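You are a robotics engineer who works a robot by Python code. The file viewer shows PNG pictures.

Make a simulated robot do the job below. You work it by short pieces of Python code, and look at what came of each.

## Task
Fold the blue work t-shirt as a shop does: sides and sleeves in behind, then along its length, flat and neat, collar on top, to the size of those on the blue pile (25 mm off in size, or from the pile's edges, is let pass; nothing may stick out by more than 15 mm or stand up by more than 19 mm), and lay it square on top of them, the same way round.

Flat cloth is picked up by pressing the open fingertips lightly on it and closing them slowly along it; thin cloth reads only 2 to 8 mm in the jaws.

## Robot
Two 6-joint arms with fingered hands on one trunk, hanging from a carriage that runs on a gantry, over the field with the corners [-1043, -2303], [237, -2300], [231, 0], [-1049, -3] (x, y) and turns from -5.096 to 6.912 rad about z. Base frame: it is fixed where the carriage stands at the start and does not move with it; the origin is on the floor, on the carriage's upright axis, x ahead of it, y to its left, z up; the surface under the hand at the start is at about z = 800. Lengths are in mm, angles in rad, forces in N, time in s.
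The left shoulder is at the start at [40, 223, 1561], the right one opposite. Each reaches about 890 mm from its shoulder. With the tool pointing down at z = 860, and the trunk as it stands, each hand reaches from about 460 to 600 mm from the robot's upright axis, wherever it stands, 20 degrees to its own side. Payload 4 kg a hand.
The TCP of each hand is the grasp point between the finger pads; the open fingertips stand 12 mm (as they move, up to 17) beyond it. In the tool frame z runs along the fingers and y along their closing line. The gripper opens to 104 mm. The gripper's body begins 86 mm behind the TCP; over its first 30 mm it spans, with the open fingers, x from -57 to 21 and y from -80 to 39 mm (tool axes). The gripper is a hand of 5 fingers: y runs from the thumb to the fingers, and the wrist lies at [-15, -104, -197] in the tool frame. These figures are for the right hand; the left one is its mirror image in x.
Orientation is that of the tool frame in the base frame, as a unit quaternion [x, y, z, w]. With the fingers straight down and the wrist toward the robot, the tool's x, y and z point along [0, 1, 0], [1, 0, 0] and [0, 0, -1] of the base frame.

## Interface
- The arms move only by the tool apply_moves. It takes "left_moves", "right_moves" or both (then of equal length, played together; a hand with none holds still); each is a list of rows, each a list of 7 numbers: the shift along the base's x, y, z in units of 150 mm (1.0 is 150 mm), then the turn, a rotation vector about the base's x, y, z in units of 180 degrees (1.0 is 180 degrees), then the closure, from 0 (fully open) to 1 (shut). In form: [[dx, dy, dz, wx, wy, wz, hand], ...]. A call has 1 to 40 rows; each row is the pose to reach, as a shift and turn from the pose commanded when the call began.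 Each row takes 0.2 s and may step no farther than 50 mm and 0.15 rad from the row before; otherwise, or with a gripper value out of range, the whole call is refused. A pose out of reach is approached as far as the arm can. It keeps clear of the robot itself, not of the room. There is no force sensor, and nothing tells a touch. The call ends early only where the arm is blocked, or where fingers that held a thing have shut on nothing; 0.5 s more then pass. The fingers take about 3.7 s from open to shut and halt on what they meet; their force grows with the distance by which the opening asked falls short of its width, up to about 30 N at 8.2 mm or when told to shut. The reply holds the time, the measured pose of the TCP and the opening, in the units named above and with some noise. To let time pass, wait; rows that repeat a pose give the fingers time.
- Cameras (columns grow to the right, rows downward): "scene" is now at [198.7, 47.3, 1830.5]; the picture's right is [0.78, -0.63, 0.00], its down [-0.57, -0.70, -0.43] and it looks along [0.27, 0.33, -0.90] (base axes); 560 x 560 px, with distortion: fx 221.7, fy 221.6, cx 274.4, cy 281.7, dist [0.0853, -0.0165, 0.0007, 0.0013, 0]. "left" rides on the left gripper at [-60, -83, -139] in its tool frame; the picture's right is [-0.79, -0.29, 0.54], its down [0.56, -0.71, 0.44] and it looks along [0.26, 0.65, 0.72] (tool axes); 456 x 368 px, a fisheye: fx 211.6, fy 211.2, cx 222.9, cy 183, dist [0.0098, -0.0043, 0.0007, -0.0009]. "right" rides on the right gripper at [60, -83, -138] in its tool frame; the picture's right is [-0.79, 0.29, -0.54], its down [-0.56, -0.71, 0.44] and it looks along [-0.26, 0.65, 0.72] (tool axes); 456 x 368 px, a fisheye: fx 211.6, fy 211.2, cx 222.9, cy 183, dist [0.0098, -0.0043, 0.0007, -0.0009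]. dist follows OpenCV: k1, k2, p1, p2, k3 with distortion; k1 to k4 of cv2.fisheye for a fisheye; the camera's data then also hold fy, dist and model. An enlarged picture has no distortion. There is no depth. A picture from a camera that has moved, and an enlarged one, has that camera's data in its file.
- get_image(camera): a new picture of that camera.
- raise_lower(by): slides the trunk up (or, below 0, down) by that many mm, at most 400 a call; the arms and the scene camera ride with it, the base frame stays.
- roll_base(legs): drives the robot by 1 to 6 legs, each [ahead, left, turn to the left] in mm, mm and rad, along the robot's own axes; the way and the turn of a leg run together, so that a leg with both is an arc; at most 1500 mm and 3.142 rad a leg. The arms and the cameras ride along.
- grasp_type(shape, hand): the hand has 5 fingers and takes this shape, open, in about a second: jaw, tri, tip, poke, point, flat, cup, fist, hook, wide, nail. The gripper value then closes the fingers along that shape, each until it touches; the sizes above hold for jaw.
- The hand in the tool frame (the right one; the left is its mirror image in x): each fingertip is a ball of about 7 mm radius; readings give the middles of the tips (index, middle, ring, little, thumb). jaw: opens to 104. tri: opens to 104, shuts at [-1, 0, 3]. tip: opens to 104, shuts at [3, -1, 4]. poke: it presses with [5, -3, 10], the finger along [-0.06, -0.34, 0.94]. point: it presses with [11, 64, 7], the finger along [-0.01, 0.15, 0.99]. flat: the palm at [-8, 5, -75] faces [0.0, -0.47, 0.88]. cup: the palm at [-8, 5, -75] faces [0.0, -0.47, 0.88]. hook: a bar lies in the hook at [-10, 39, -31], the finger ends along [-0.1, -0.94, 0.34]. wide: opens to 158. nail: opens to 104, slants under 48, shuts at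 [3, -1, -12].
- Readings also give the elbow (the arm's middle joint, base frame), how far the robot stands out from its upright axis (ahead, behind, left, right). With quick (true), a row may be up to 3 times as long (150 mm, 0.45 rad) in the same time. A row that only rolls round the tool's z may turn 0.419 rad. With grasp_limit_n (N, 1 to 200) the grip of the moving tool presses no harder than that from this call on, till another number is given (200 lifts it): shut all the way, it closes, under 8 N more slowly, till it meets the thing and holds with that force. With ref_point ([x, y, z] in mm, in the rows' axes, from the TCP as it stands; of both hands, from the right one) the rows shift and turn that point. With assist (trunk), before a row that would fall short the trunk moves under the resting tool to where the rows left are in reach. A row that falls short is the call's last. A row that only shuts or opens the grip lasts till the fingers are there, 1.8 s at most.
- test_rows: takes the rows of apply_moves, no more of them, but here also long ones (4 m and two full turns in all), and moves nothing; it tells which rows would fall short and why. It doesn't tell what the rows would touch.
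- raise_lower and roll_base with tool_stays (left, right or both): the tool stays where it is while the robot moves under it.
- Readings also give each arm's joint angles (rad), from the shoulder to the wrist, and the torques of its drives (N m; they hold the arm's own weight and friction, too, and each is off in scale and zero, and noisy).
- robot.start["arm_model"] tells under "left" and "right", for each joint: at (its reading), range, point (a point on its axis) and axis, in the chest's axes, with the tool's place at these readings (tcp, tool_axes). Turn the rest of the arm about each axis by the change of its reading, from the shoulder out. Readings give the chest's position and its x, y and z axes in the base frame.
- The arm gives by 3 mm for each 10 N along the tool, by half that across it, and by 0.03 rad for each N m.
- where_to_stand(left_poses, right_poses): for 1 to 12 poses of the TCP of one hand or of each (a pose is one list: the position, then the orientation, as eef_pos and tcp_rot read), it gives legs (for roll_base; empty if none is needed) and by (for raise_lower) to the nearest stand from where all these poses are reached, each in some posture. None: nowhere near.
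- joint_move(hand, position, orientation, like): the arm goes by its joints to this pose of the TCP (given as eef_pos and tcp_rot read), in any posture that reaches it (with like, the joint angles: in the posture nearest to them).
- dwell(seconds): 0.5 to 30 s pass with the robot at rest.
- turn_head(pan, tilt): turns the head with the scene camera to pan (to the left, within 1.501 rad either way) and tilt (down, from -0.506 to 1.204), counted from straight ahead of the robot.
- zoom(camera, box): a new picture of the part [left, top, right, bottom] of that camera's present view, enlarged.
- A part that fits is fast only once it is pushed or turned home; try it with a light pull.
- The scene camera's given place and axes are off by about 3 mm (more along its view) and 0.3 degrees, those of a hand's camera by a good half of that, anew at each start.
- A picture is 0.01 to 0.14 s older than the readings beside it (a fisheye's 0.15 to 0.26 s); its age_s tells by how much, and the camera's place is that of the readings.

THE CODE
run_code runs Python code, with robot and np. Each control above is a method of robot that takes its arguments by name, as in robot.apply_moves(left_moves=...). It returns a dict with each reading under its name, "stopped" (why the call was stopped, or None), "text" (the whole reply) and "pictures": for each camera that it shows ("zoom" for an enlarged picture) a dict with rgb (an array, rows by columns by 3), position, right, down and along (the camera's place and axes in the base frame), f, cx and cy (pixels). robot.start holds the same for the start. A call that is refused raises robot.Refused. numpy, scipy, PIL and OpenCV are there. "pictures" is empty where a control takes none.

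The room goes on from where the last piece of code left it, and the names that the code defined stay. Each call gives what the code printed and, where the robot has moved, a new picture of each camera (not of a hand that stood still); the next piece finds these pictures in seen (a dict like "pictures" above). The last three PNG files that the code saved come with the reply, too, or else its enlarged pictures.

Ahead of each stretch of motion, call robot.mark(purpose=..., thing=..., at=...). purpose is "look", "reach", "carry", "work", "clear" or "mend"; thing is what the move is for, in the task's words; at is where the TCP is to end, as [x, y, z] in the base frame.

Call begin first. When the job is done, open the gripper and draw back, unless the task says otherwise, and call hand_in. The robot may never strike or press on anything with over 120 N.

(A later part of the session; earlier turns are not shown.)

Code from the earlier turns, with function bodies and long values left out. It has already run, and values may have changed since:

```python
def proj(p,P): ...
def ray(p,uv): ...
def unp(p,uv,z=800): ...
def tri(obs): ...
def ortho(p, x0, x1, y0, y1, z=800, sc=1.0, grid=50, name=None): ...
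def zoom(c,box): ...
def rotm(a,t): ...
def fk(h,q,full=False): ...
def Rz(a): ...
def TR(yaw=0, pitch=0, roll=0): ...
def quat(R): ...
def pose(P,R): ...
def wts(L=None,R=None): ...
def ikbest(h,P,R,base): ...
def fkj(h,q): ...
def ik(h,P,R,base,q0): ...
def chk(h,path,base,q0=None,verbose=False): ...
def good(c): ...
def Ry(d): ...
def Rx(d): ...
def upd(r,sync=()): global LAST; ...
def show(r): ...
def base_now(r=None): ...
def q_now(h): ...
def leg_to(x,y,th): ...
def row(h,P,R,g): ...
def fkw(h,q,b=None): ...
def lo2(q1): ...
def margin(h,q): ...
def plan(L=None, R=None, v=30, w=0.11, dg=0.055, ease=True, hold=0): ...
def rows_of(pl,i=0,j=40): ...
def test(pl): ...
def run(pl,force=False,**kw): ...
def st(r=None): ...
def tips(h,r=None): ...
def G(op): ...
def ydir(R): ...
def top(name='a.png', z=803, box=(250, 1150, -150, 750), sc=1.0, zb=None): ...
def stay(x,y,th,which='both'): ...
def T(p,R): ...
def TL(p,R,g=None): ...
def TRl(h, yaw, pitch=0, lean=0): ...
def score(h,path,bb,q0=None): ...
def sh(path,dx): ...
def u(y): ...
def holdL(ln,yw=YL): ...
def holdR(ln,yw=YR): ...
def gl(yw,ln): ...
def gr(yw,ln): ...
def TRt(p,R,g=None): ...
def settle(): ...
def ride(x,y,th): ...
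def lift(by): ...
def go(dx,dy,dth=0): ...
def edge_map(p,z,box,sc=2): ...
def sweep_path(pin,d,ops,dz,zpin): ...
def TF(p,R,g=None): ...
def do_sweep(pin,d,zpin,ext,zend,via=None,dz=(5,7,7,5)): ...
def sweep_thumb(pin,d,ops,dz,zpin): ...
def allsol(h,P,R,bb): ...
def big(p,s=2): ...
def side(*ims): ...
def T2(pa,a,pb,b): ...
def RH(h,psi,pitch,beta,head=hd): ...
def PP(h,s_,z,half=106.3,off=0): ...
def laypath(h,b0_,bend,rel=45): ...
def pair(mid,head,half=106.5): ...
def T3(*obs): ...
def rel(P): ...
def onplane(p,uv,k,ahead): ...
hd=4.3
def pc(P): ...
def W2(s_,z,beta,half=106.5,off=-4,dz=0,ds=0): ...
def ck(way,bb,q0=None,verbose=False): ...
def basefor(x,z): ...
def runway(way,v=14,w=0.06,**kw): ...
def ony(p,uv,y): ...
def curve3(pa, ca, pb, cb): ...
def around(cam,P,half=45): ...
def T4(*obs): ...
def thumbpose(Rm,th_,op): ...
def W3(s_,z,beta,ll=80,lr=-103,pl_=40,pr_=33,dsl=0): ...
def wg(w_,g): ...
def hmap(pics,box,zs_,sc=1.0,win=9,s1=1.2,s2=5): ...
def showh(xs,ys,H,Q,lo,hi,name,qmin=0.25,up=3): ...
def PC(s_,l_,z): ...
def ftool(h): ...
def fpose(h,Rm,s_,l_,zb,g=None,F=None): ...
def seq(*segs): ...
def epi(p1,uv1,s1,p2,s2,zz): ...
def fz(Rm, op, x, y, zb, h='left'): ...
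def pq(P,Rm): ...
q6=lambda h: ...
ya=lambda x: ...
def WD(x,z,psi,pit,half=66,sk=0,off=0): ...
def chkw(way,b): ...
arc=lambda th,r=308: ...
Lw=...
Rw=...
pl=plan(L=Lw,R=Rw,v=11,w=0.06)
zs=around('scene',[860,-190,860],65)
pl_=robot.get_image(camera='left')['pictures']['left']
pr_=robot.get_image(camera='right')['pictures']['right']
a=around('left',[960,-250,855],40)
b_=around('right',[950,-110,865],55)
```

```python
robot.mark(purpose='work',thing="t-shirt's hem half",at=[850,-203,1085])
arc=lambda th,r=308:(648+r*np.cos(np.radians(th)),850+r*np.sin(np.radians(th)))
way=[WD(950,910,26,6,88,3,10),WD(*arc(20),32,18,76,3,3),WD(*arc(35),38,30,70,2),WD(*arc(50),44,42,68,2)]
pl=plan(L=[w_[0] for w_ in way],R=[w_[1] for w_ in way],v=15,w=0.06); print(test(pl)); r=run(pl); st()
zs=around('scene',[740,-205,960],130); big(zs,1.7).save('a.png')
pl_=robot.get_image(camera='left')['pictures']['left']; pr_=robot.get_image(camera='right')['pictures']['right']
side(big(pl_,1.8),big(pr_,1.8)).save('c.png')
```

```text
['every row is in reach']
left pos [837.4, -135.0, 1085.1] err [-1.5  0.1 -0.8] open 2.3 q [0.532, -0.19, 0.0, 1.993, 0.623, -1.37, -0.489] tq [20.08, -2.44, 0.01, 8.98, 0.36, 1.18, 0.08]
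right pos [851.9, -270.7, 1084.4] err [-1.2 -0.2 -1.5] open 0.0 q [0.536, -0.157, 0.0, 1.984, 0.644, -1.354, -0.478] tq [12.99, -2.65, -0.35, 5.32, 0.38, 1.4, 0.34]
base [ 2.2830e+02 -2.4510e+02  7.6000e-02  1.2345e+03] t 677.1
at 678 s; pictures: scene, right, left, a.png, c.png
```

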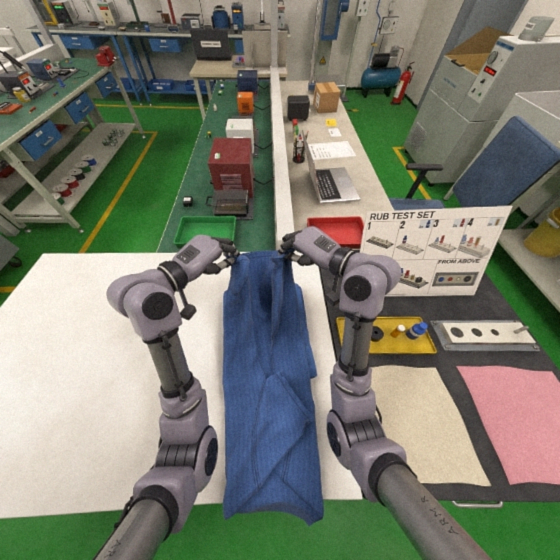

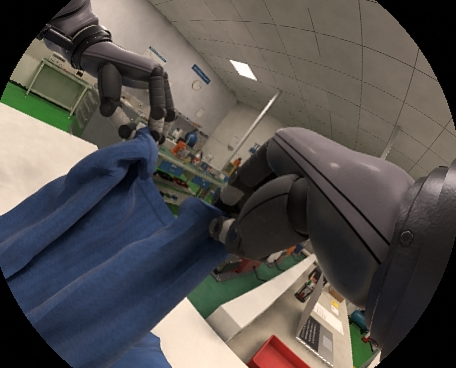

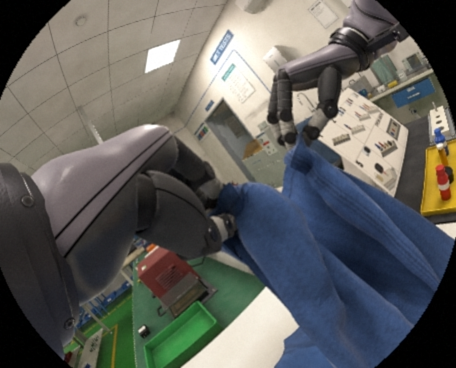

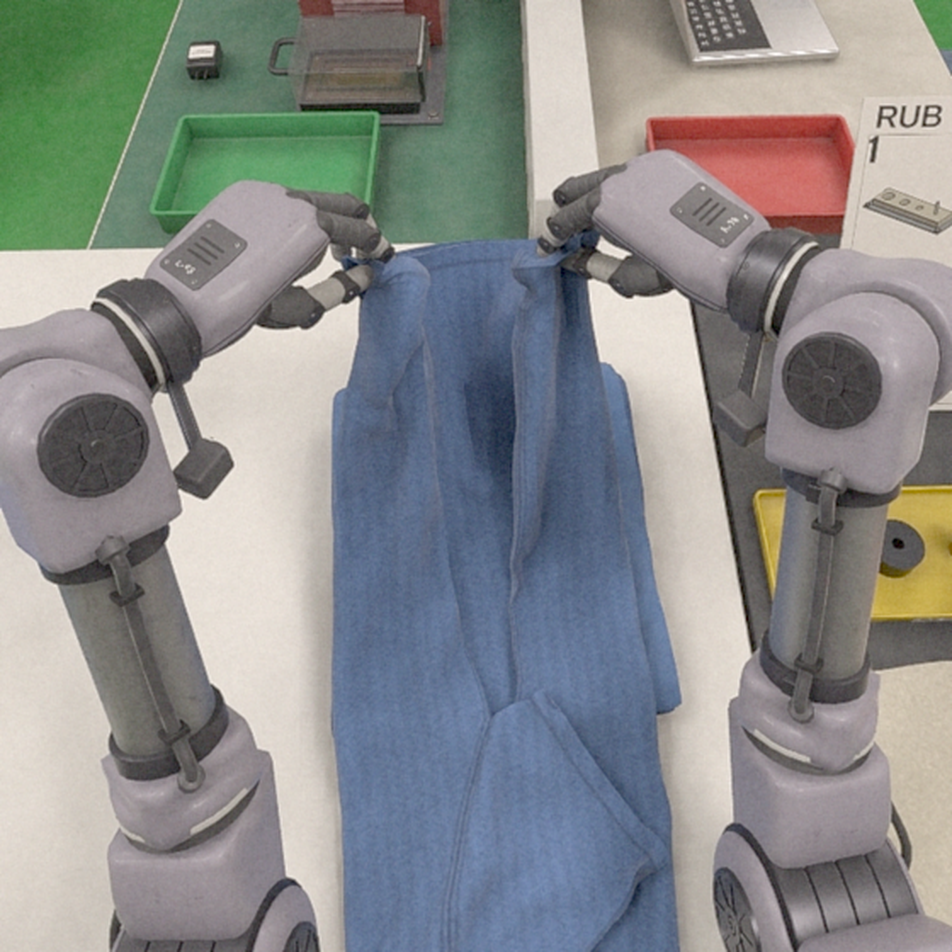

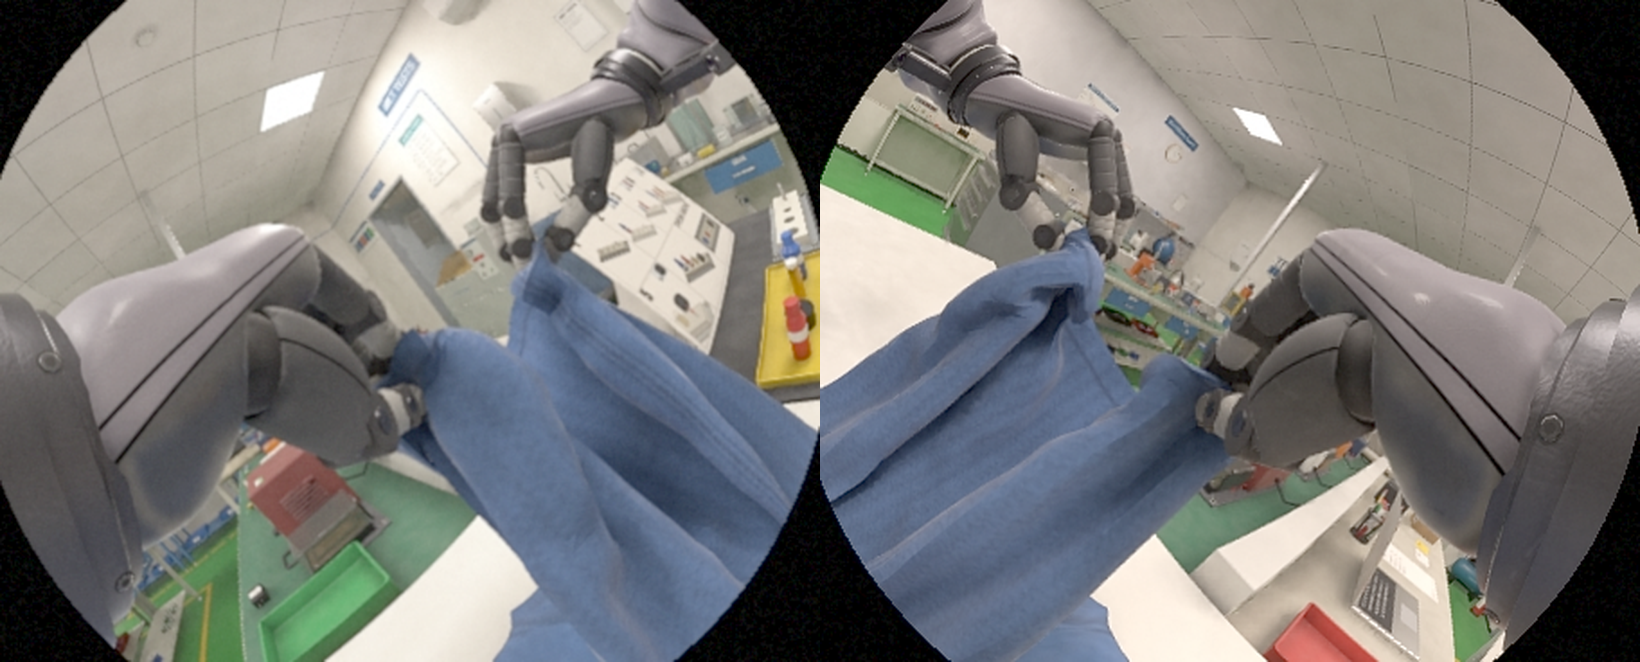

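```python
robot.mark(purpose='work',thing="t-shirt's hem half",at=[520,-227,1130])
b=basefor(10,1234); r=stay(b[0],b[1]+4,b[2]); st()
way=[WD(*arc(65),45,48,68,1),WD(*arc(82),46,54,68,0),WD(*arc(98),48,56,68,0),WD(*arc(112),50,56,68,0)]
pl=plan(L=[w_[0] for w_ in way],R=[w_[1] for w_ in way],v=18,w=0.06); print(test(pl)); r=run(pl); st()
zs=around('scene',[570,-222,960],130); big(zs,1.7).save('a.png')
pl_=robot.get_image(camera='left')['pictures']['left']; pr_=robot.get_image(camera='right')['pictures']['right']
side(big(pl_,1.8),big(pr_,1.8)).save('c.png')
```

```text
left pos [839.3, -134.2, 1085.3] err [0. 0. 0.] open 2.3 q [1.225, -0.051, 0.0, 0.654, 0.995, -0.869, -0.969] tq [29.43, -1.4, 0.16, 12.33, 0.27, 0.63, 0.04]
right pos [853.1, -270.4, 1084.7] err [0. 0. 0.] open 0.0 q [1.267, -0.049, 0.0, 0.576, 1.018, -0.852, -1.004] tq [19.09, -1.05, -0.03, 7.64, 0.35, 0.75, 0.2]
base [ 1.1200e+01 -2.6540e+02  7.5000e-02  1.2344e+03] t 683.2
['every row is in reach']
left pos [527.0, -158.5, 1135.4] err [-0.5  0.1 -0.2] open 2.1 q [0.335, -0.077, 0.0, 2.346, 0.901, -1.274, -0.407] tq [15.19, -1.93, 0.16, 8.6, 0.29, 1.06, -0.01]
right pos [537.2, -294.6, 1135.3] err [-0.5 -0.4 -0.3] open 0.0 q [0.339, -0.075, 0.0, 2.346, 0.899, -1.281, -0.4] tq [9.67, -0.97, 0.29, 5.18, 0.45, 1.37, 0.27]
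base [ 1.1200e+01 -2.6560e+02  7.5000e-02  1.2344e+03] t 687.7
at 689 s; pictures: scene, right, left, a.png, c.png
```

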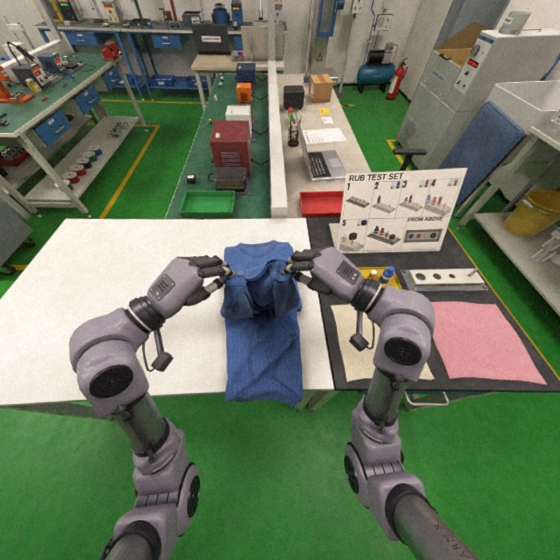

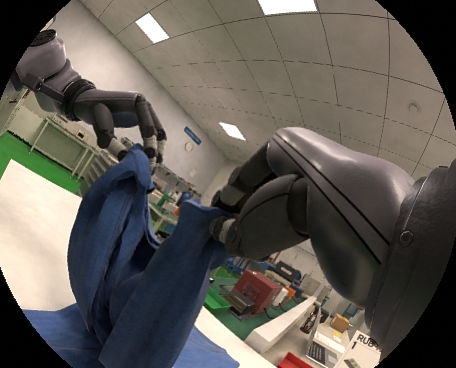

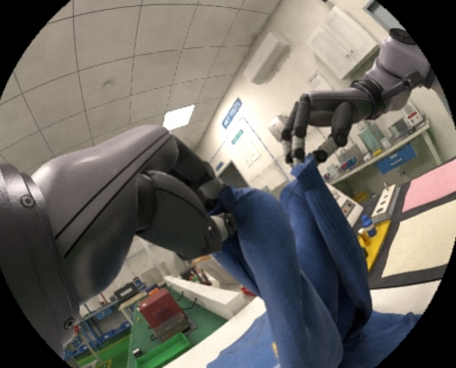

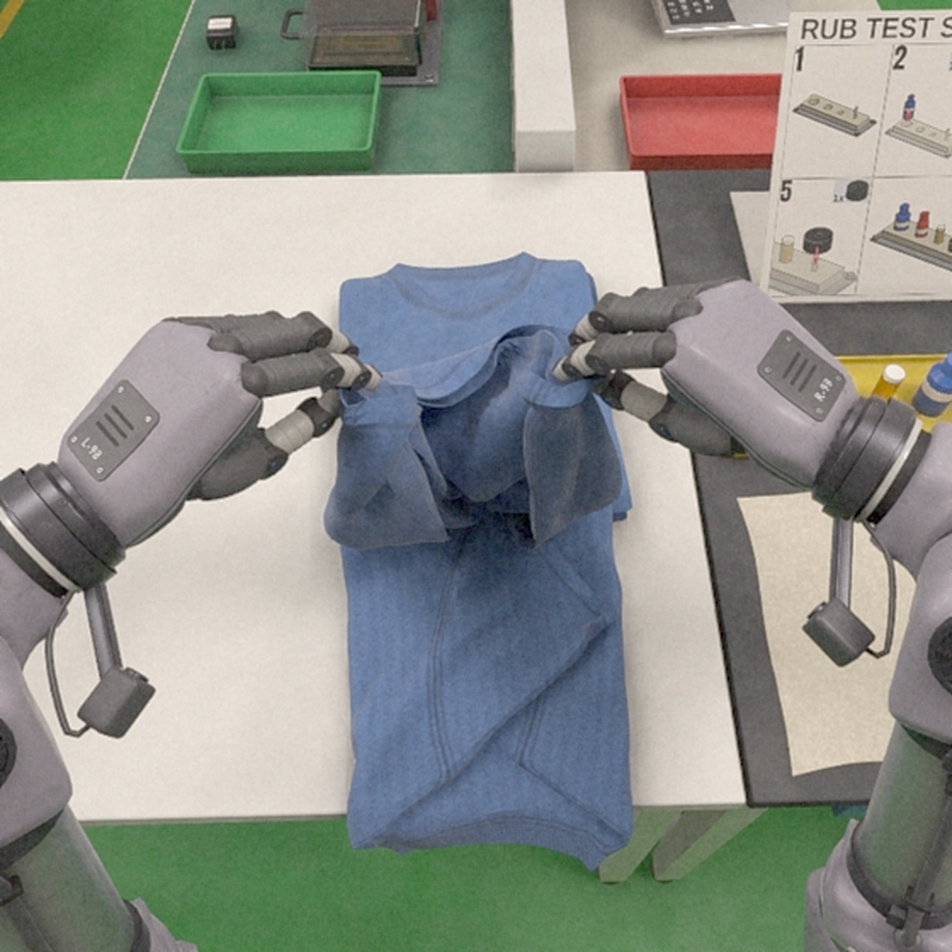

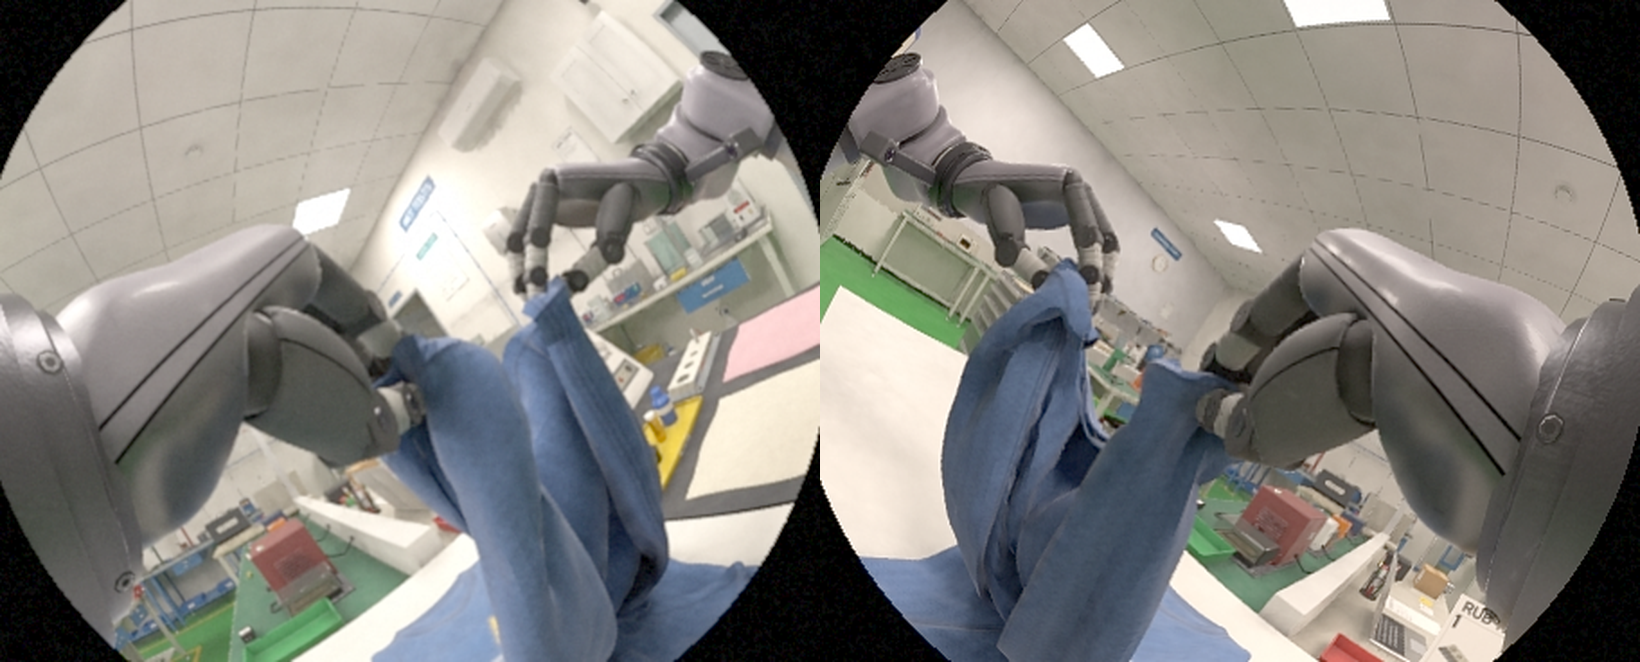

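```python
robot.mark(purpose='work',thing="t-shirt's hem half",at=[395,-237,1030])
b=basefor(-225,1234); r=stay(b[0],b[1]+2,b[2])
arc=lambda th,r=318:(644+r*np.cos(np.radians(th)),850+r*np.sin(np.radians(th)))
way=[WD(*arc(125),42,60,78,0),WD(*arc(142),36,66,86,0)]
pl=plan(L=[w_[0] for w_ in way],R=[w_[1] for w_ in way],v=16,w=0.06); print(test(pl)); r=run(pl); st()
zs=around('scene',[520,-226,920],85); big(zs,1.7).save('a.png')
pl_=robot.get_image(camera='left')['pictures']['left']; pr_=robot.get_image(camera='right')['pictures']['right']
side(big(pl_,1.8),big(pr_,1.8)).save('c.png')
```

```text
['every row is in reach']
left pos [386.7, -151.0, 1046.3] err [-0.3  0.1  0.5] open 1.6 q [0.251, -0.082, 0.0, 1.983, 1.018, -0.742, -0.817] tq [16.73, -1.35, 0.16, 10.86, 0.28, 0.73, 0.1]
right pos [399.0, -322.7, 1046.1] err [-0.9 -0.1  0.3] open 0.0 q [0.251, -0.096, 0.0, 1.983, 1.011, -0.745, -0.822] tq [11.01, -2.34, 0.57, 6.4, 0.45, 0.88, 0.2]
base [-2.2630e+02 -2.8510e+02  7.5000e-02  1.2344e+03] t 696.9
at 698 s; pictures: scene, right, left, a.png, c.png
```

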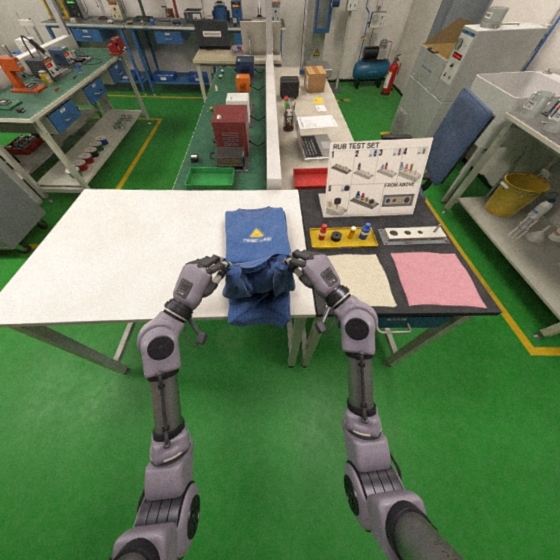

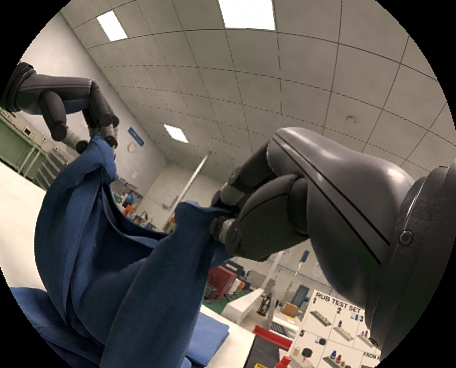

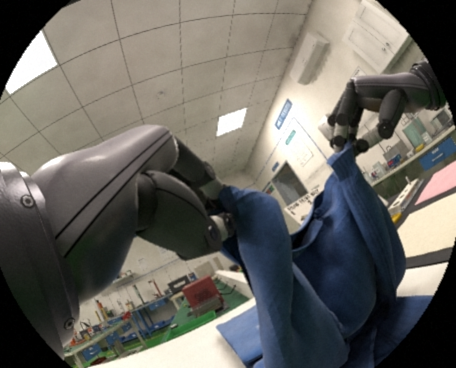

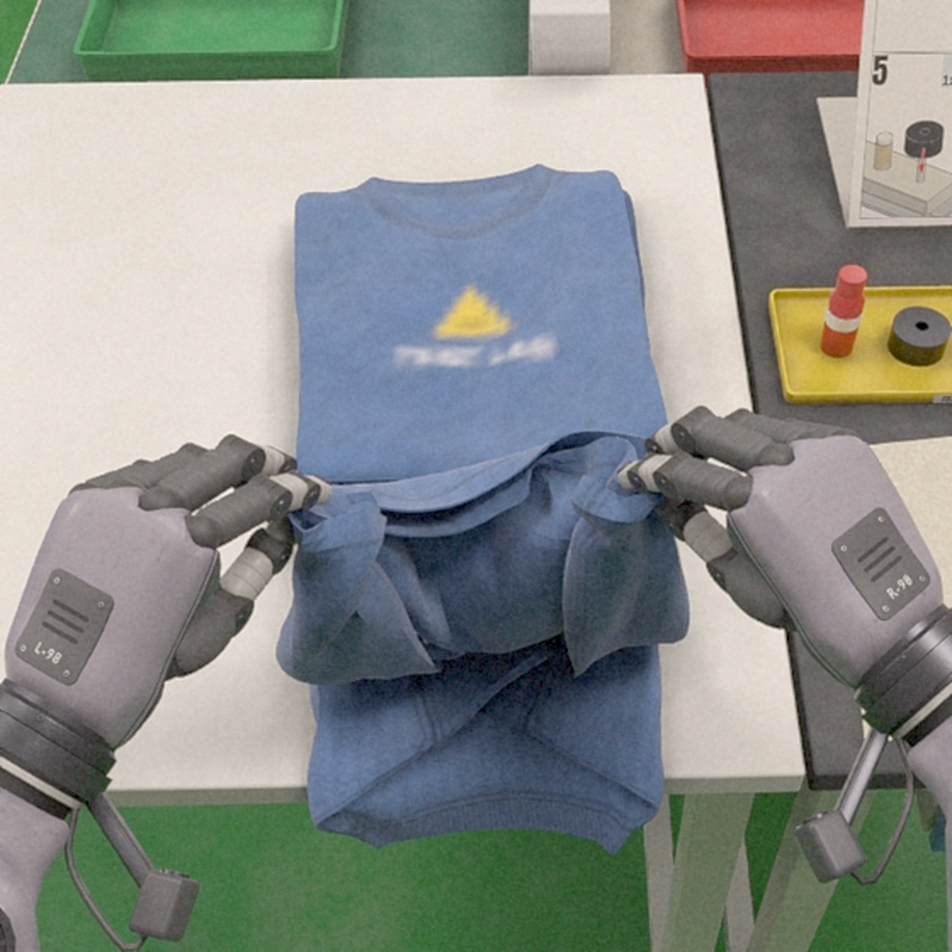

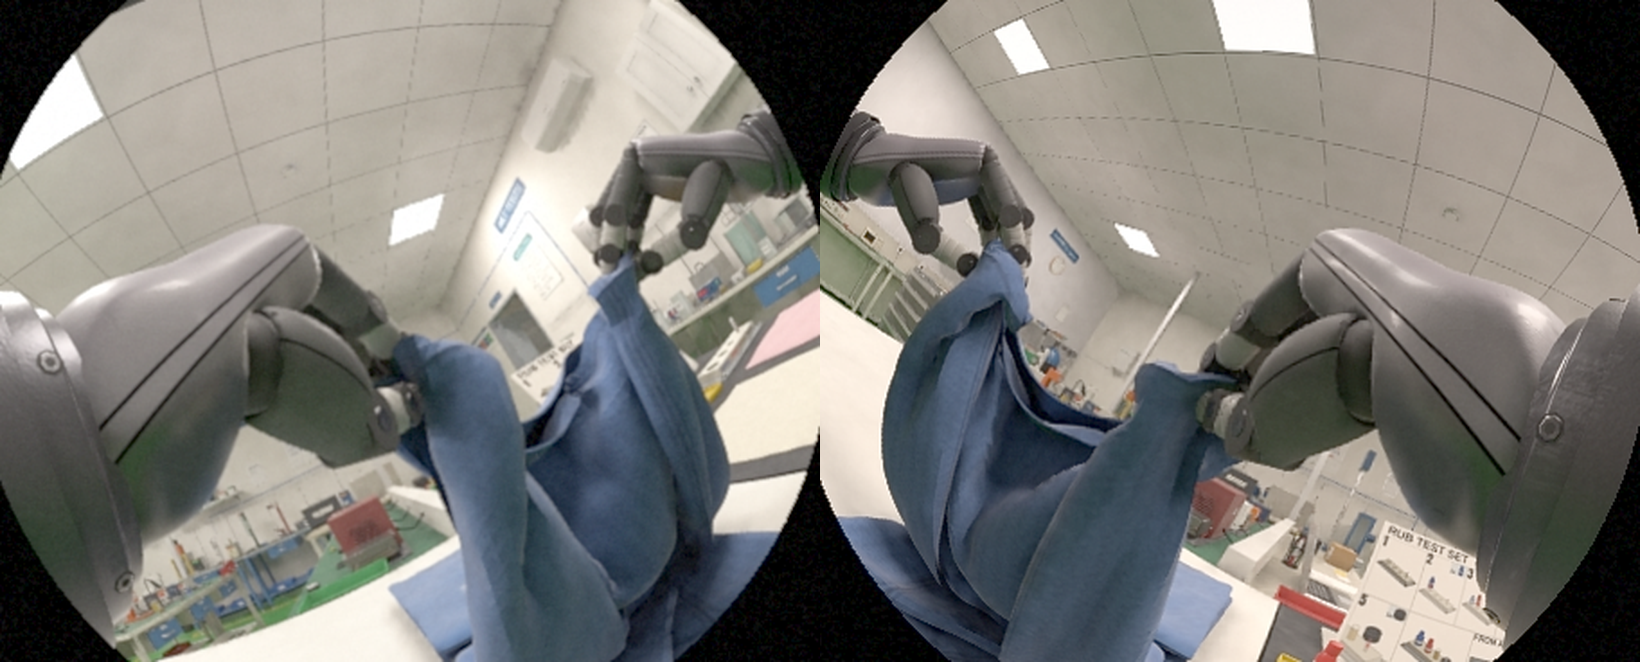

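```python
st()
from PIL import Image
ps={c:robot.get_image(camera=c)['pictures'][c] for c in ['scene','left','right']}
for c in ps:
    im=Image.fromarray(ps[c]['rgb']); im=im.resize((im.width*2,im.height*2),Image.LANCZOS); im.save(f'/tmp/v_{c}.png')
```

```text
left pos [386.7, -151.0, 1046.3] err [-0.3  0.1  0.5] open 1.6 q [0.251, -0.082, 0.0, 1.983, 1.018, -0.742, -0.817] tq [16.73, -1.35, 0.16, 10.86, 0.28, 0.73, 0.1]
right pos [399.0, -322.7, 1046.1] err [-0.9 -0.1  0.3] open 0.0 q [0.251, -0.096, 0.0, 1.983, 1.011, -0.745, -0.822] tq [11.01, -2.34, 0.57, 6.4, 0.45, 0.88, 0.2]
base [-2.2630e+02 -2.8510e+02  7.5000e-02  1.2344e+03] t 696.9
at 698 s; pictures: v_scene.png, v_left.png, v_right.png
```

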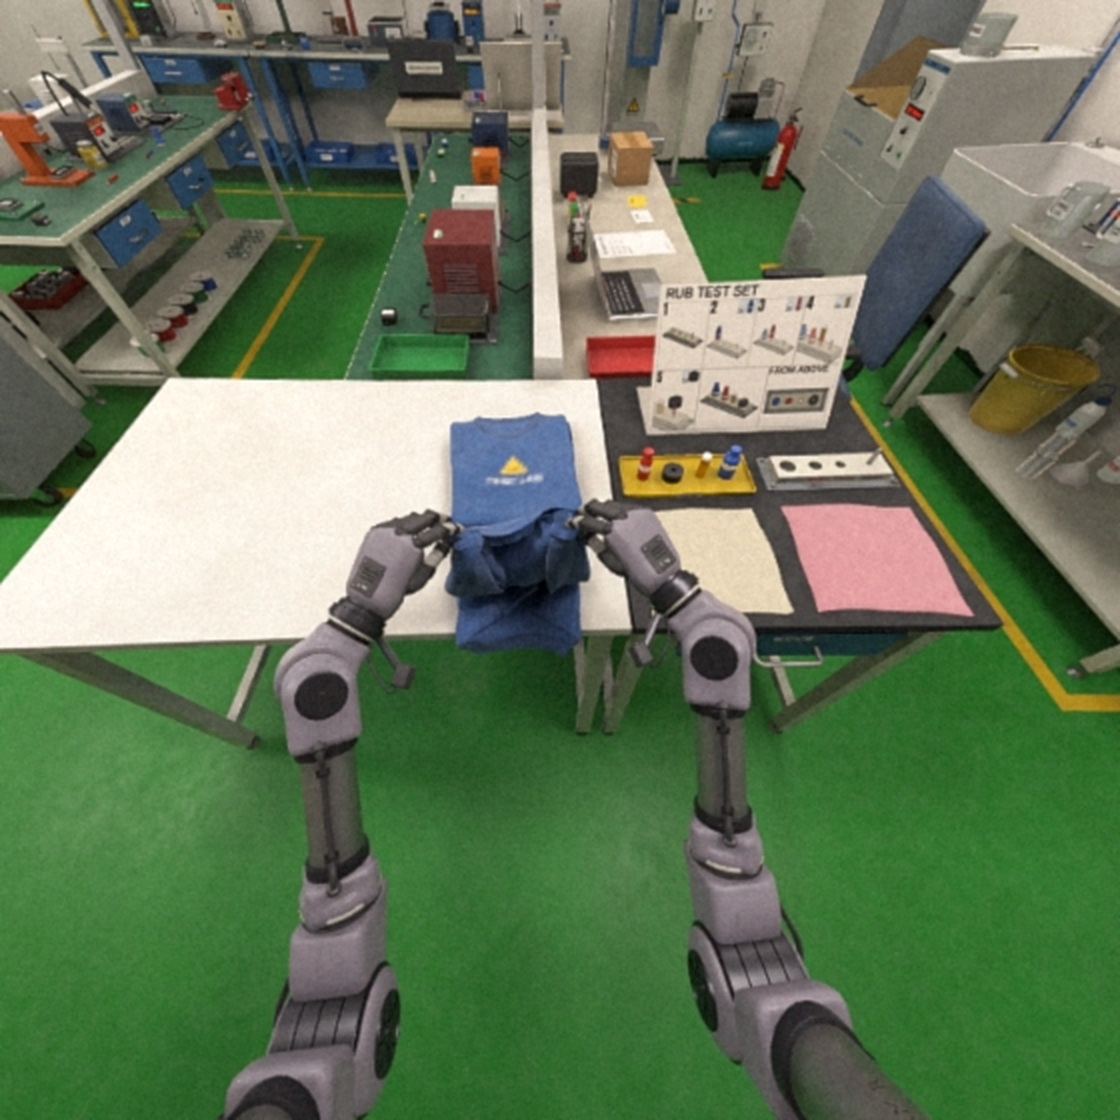

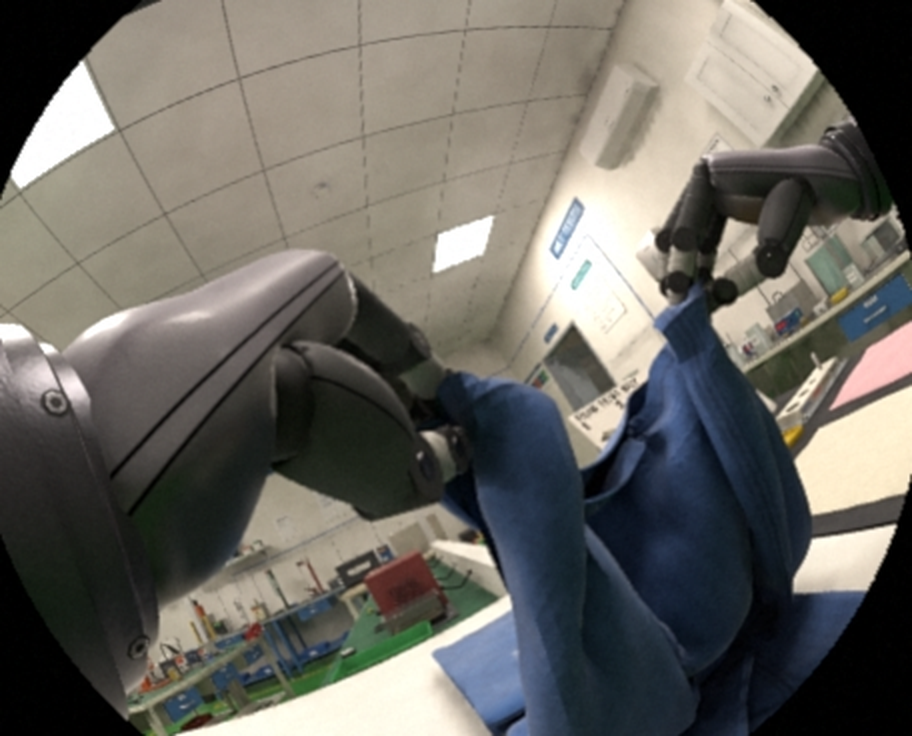

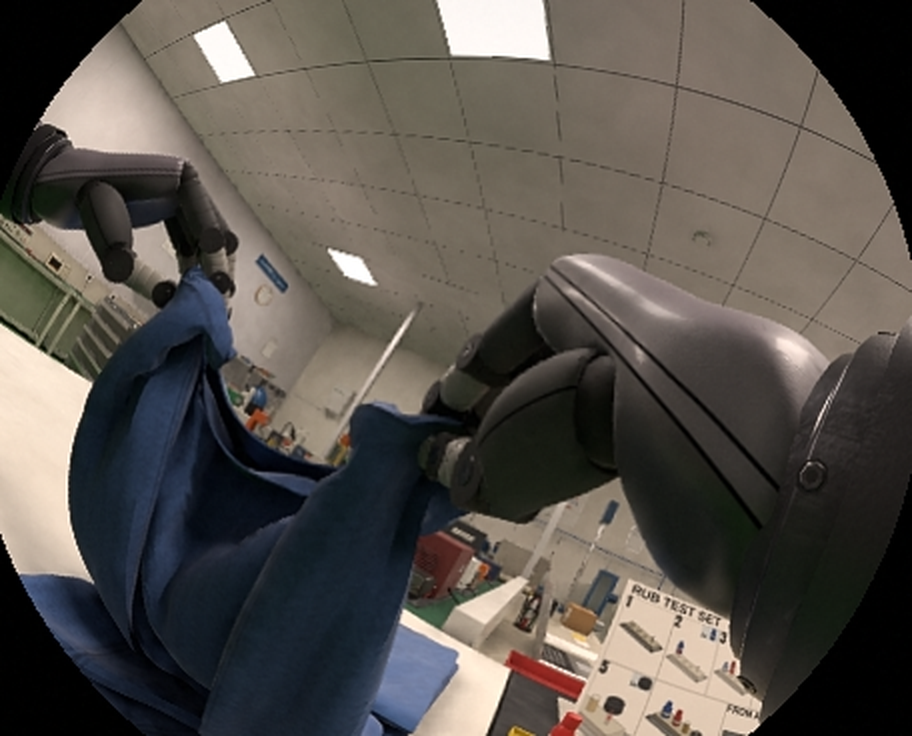

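```python
Z=zoom('scene',[200,220,330,350]); big(Z,1.7).save('/tmp/a.png')
print(Z['position'],Z['rgb'].shape)
for c in ['left','right']: print(ps[c]['position'])
big(ps['left'],2.2).save('/tmp/b.png'); big(ps['right'],2.2).save('/tmp/c.png')
print(tips('left'),tips('right'))
```

```text
[   5.7 -274.9 1515.6] (560, 560, 3)
[ 217.6 -117.5 1026.5]
[ 238.3 -380.9 1025.9]
[[ 392.80149544 -162.95453245 1056.24338511]
 [ 399.32119851 -146.276087   1054.14984039]
 [ 402.61543271 -129.93624155 1049.03442529]
 [ 402.24420988 -108.76996776 1055.23934651]
 [ 385.61276626 -151.26415432 1045.77260519]] [[ 402.36743849 -312.347178   1053.12633864]
 [ 410.22435976 -325.62041321 1050.68093163]
 [ 416.55315701 -342.03402867 1047.6943696 ]
 [ 419.11371701 -362.18568973 1052.22361779]
 [ 399.72519289 -323.39578559 1045.83546705]]
at 698 s; pictures: a.png, b.png, c.png
```

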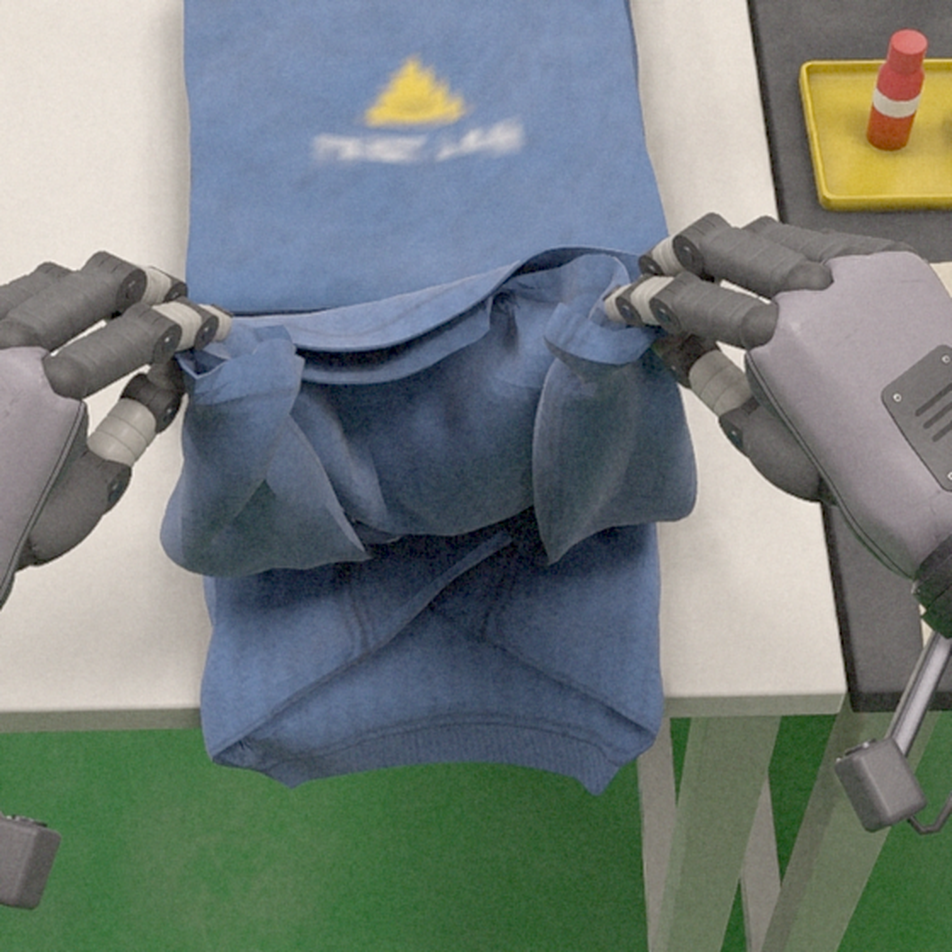

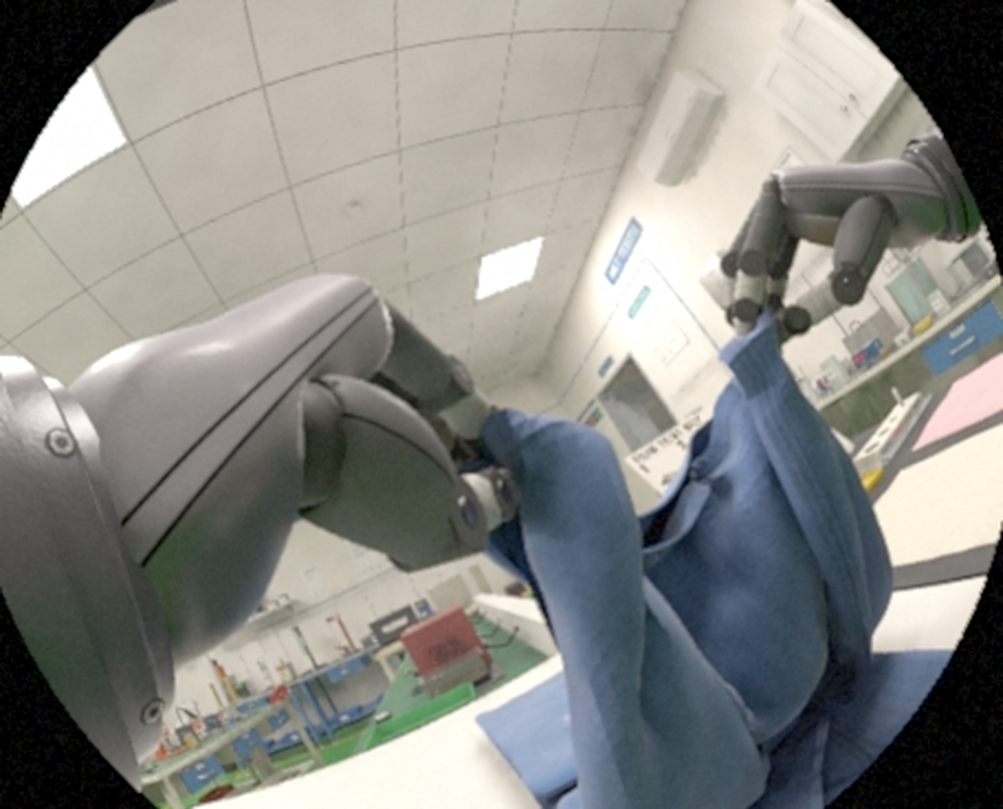

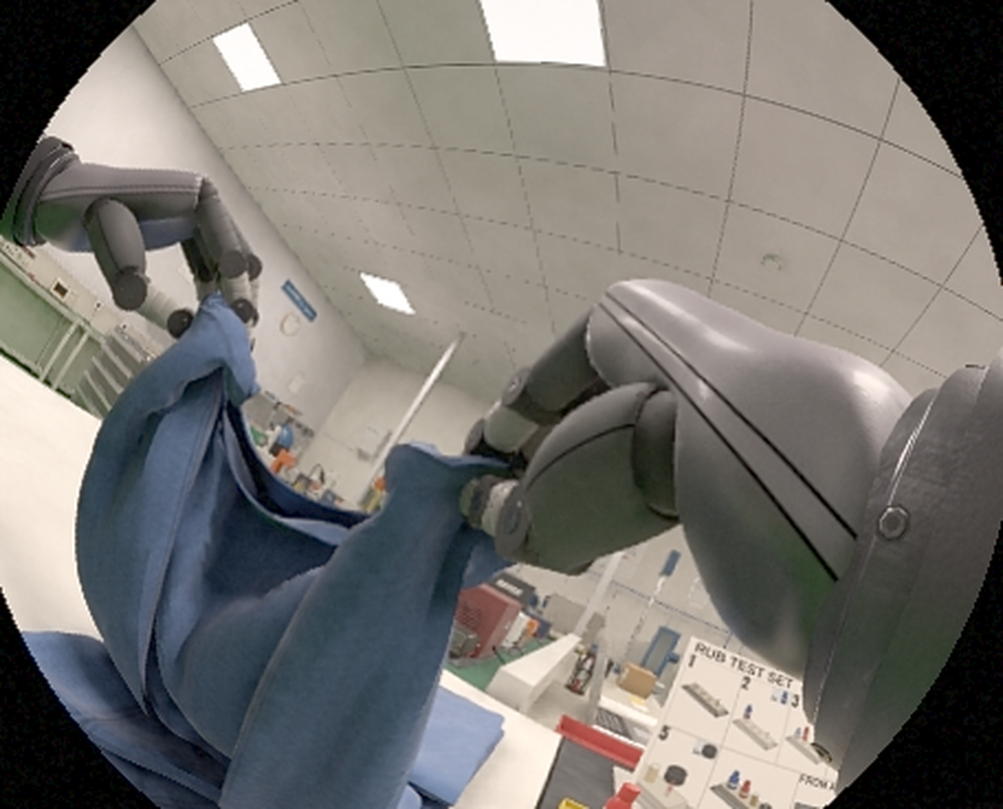

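```python
from PIL import ImageDraw
def ov(p,s,lines,name):
    im=big(p,s); d=ImageDraw.Draw(im)
    for pts,col in lines:
        pts=np.array(pts,float); Q=np.concatenate([np.linspace(pts[i],pts[i+1],12) for i in range(len(pts)-1)])
        uv=(proj(p,Q)+0.5)*s
        d.line([tuple(u) for u in uv],fill=col,width=1)
    if name: im.save(name)
    return im
pile=[PC(0,138,841),PC(328,138,841),PC(328,-138,841),PC(0,-138,841),PC(0,138,841)]
gl=[([ (x,ya(x)+138,805),(x,ya(x)-138,805)],'yellow') for x in (368,450,500,550,604)]
ov(Z,1.7,[(pile,'red')]+gl,'/tmp/a.png')
Zl=zoom('left',[200,160,408,368]); Zr=zoom('right',[20,160,228,368])
ov(Zl,1.7,[(pile,'red')]+gl,'/tmp/b.png');ov(Zr,1.7,[(pile,'red')]+gl,'/tmp/c.png')
```

```text
at 698 s; pictures: a.png, b.png, c.png
```

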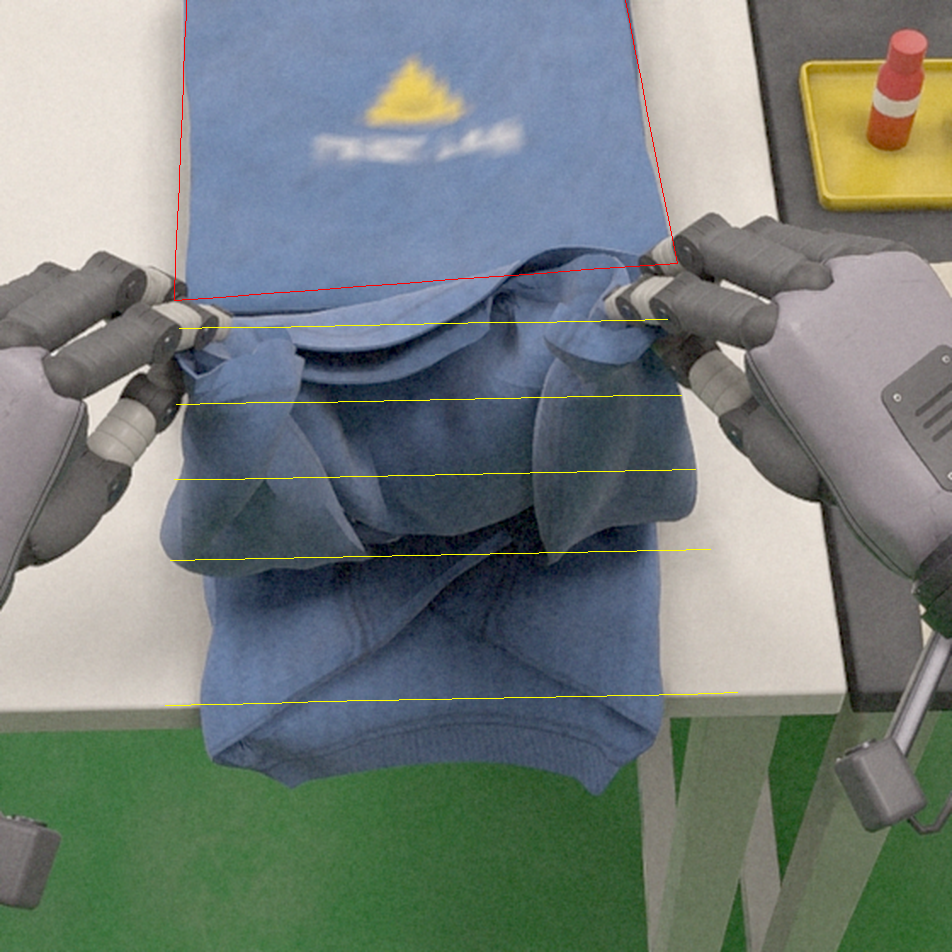

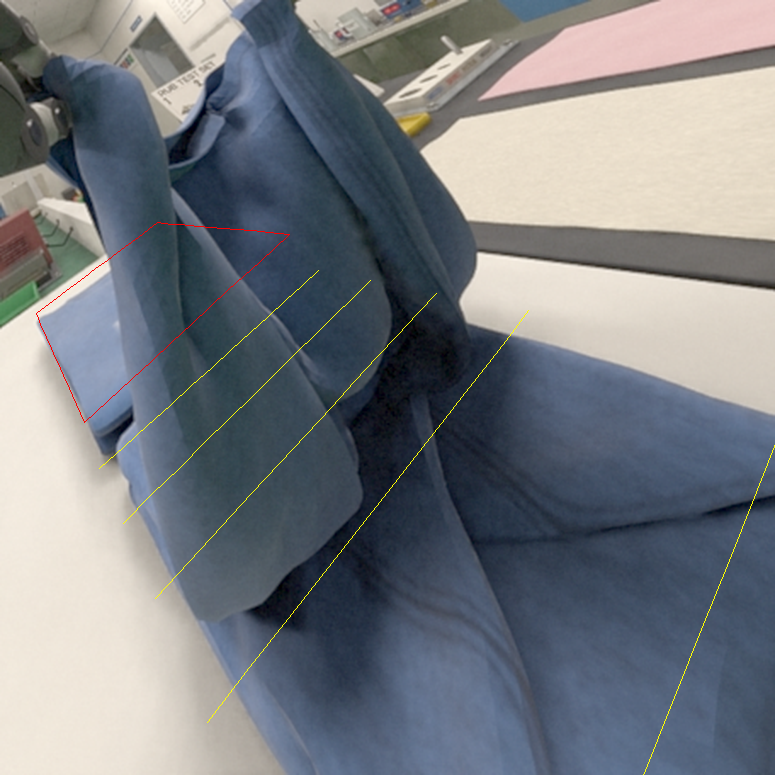

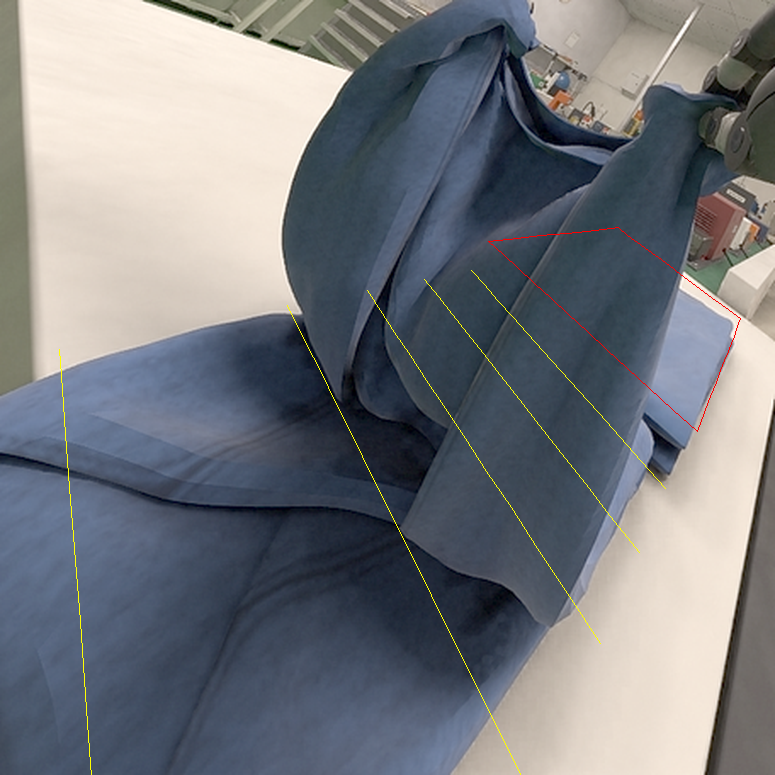

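```python
way=[WD(470,1130,36,66,86),WD(560,1178,34,66,86),WD(640,1170,30,66,86),WD(700,1130,28,66,86),WD(600,1075,32,66,86),WD(500,972,36,66,86),WD(440,900,36,66,86),WD(385,835,36,66,86)]
for bx in (-226,-150):
    print(bx); chkw(way,basefor(bx,1234))
```

```text
-226
left [ 464. -145. 1130.] e 0.3 [ 0.56 -0.08  1.78  0.91 -0.78 -0.67] elb [  6. -74. 959.]
left [ 554. -139. 1178.] e 0.0 [ 0.86 -0.07  1.39  0.95 -0.68 -0.74] elb [  78.  -64. 1033.]
left [ 634. -133. 1170.] e 0.0 [ 1.13 -0.05  0.85  1.26 -0.5  -1.13] elb [ 121.  -53. 1114.]
left [ 694. -128. 1130.] e 42.1 [ 1.38 -0.    0.28  1.92 -0.41 -1.84] elb [ 133.  -48. 1155.]
left [ 594. -136. 1075.] e 26.4 [ 1.24  0.06  0.25  2.08 -0.77 -1.99] elb [ 130.  -16. 1152.]
left [ 494. -143.  972.] e 56.8 [ 1.01  0.11  0.25  2.26 -1.1  -2.18] elb [  99.   -2. 1077.]
left [ 434. -148.  900.] e 62.9 [ 0.84  0.11  0.25  2.37 -1.24 -2.33] elb [  68.   -3. 1028.]
left [ 379. -152.  835.] e 60.0 [ 0.69  0.11  0.25  2.44 -1.33 -2.45] elb [ 35.  -6. 989.]
right [ 476. -317. 1130.] e 0.0 [ 0.56 -0.1   1.78  0.89 -0.78 -0.68] elb [  35. -455.  960.]
right [ 566. -310. 1178.] e 0.0 [ 0.86 -0.09  1.39  0.93 -0.68 -0.74] elb [ 107. -456. 1033.]
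right [ 646. -304. 1170.] e 0.0 [ 1.13 -0.06  0.85  1.25 -0.49 -1.12] elb [ 152. -462. 1115.]
right [ 706. -300. 1130.] e 49.4 [ 1.27 -0.04  0.51  1.69 -0.35 -1.61] elb [ 174. -478. 1207.]
right [ 606. -307. 1075.] e 0.0 [ 0.89 -0.04  1.03  1.4  -0.53 -1.26] elb [ 115. -473. 1040.]
right [ 506. -315.  972.] e 0.0 [ 0.51 -0.    1.38  1.51 -0.61 -1.34] elb [  25. -491.  949.]
right [ 446. -319.  900.] e 0.0 [ 0.32  0.02  1.45  1.72 -0.62 -1.56] elb [ -33. -505.  917.]
right [ 391. -323.  835.] e 0.0 [ 0.18  0.05  1.42  1.96 -0.66 -1.83] elb [ -78. -519.  901.]
-150
left [ 464. -145. 1130.] e 0.2 [ 0.38 -0.13  2.08  0.81 -0.88 -0.58] elb [ 31. -88. 928.]
left [ 554. -139. 1178.] e 0.0 [ 0.66 -0.11  1.76  0.77 -0.81 -0.56] elb [109. -78. 983.]
left [ 634. -133. 1170.] e 0.0 [ 0.84 -0.11  1.4   0.84 -0.62 -0.7 ] elb [ 149.  -72. 1027.]
left [ 694. -128. 1130.] e 0.1 [ 0.99 -0.07  0.99  1.19 -0.47 -1.09] elb [ 178.  -56. 1071.]
left [ 594. -136. 1075.] e 0.0 [ 0.62 -0.07  1.51  1.06 -0.6  -0.91] elb [ 97. -65. 971.]
left [ 494. -143.  972.] e 0.1 [ 0.27 -0.01  1.73  1.35 -0.63 -1.15] elb [ -5. -51. 911.]
left [ 434. -148.  900.] e 0.0 [ 0.08  0.04  1.75  1.63 -0.6  -1.43] elb [-70. -40. 894.]
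left [ 379. -152.  835.] e 0.0 [-0.05  0.08  1.69  1.95 -0.63 -1.78] elb [-117.  -27.  890.]
right [ 476. -317. 1130.] e 0.2 [ 0.38 -0.16  2.08  0.79 -0.89 -0.59] elb [  57. -435.  930.]
right [ 566. -310. 1178.] e 0.0 [ 0.66 -0.14  1.76  0.75 -0.81 -0.57] elb [ 136. -436.  984.]
right [ 646. -304. 1170.] e 0.0 [ 0.84 -0.13  1.4   0.82 -0.62 -0.7 ] elb [ 176. -438. 1028.]
right [ 706. -300. 1130.] e 0.1 [ 0.99 -0.08  0.99  1.18 -0.46 -1.09] elb [ 208. -451. 1072.]
right [ 606. -307. 1075.] e 0.0 [ 0.62 -0.09  1.5   1.04 -0.6  -0.91] elb [ 126. -452.  972.]
right [ 506. -315.  972.] e 0.1 [ 0.27 -0.03  1.73  1.32 -0.63 -1.15] elb [  27. -480.  911.]
right [ 446. -319.  900.] e 0.0 [ 0.08  0.01  1.75  1.6  -0.61 -1.43] elb [ -35. -500.  894.]
right [ 391. -323.  835.] e 0.0 [-0.05  0.06  1.69  1.93 -0.63 -1.77] elb [ -80. -521.  889.]
at 698 s; pictures: none, as the robot has not moved
```

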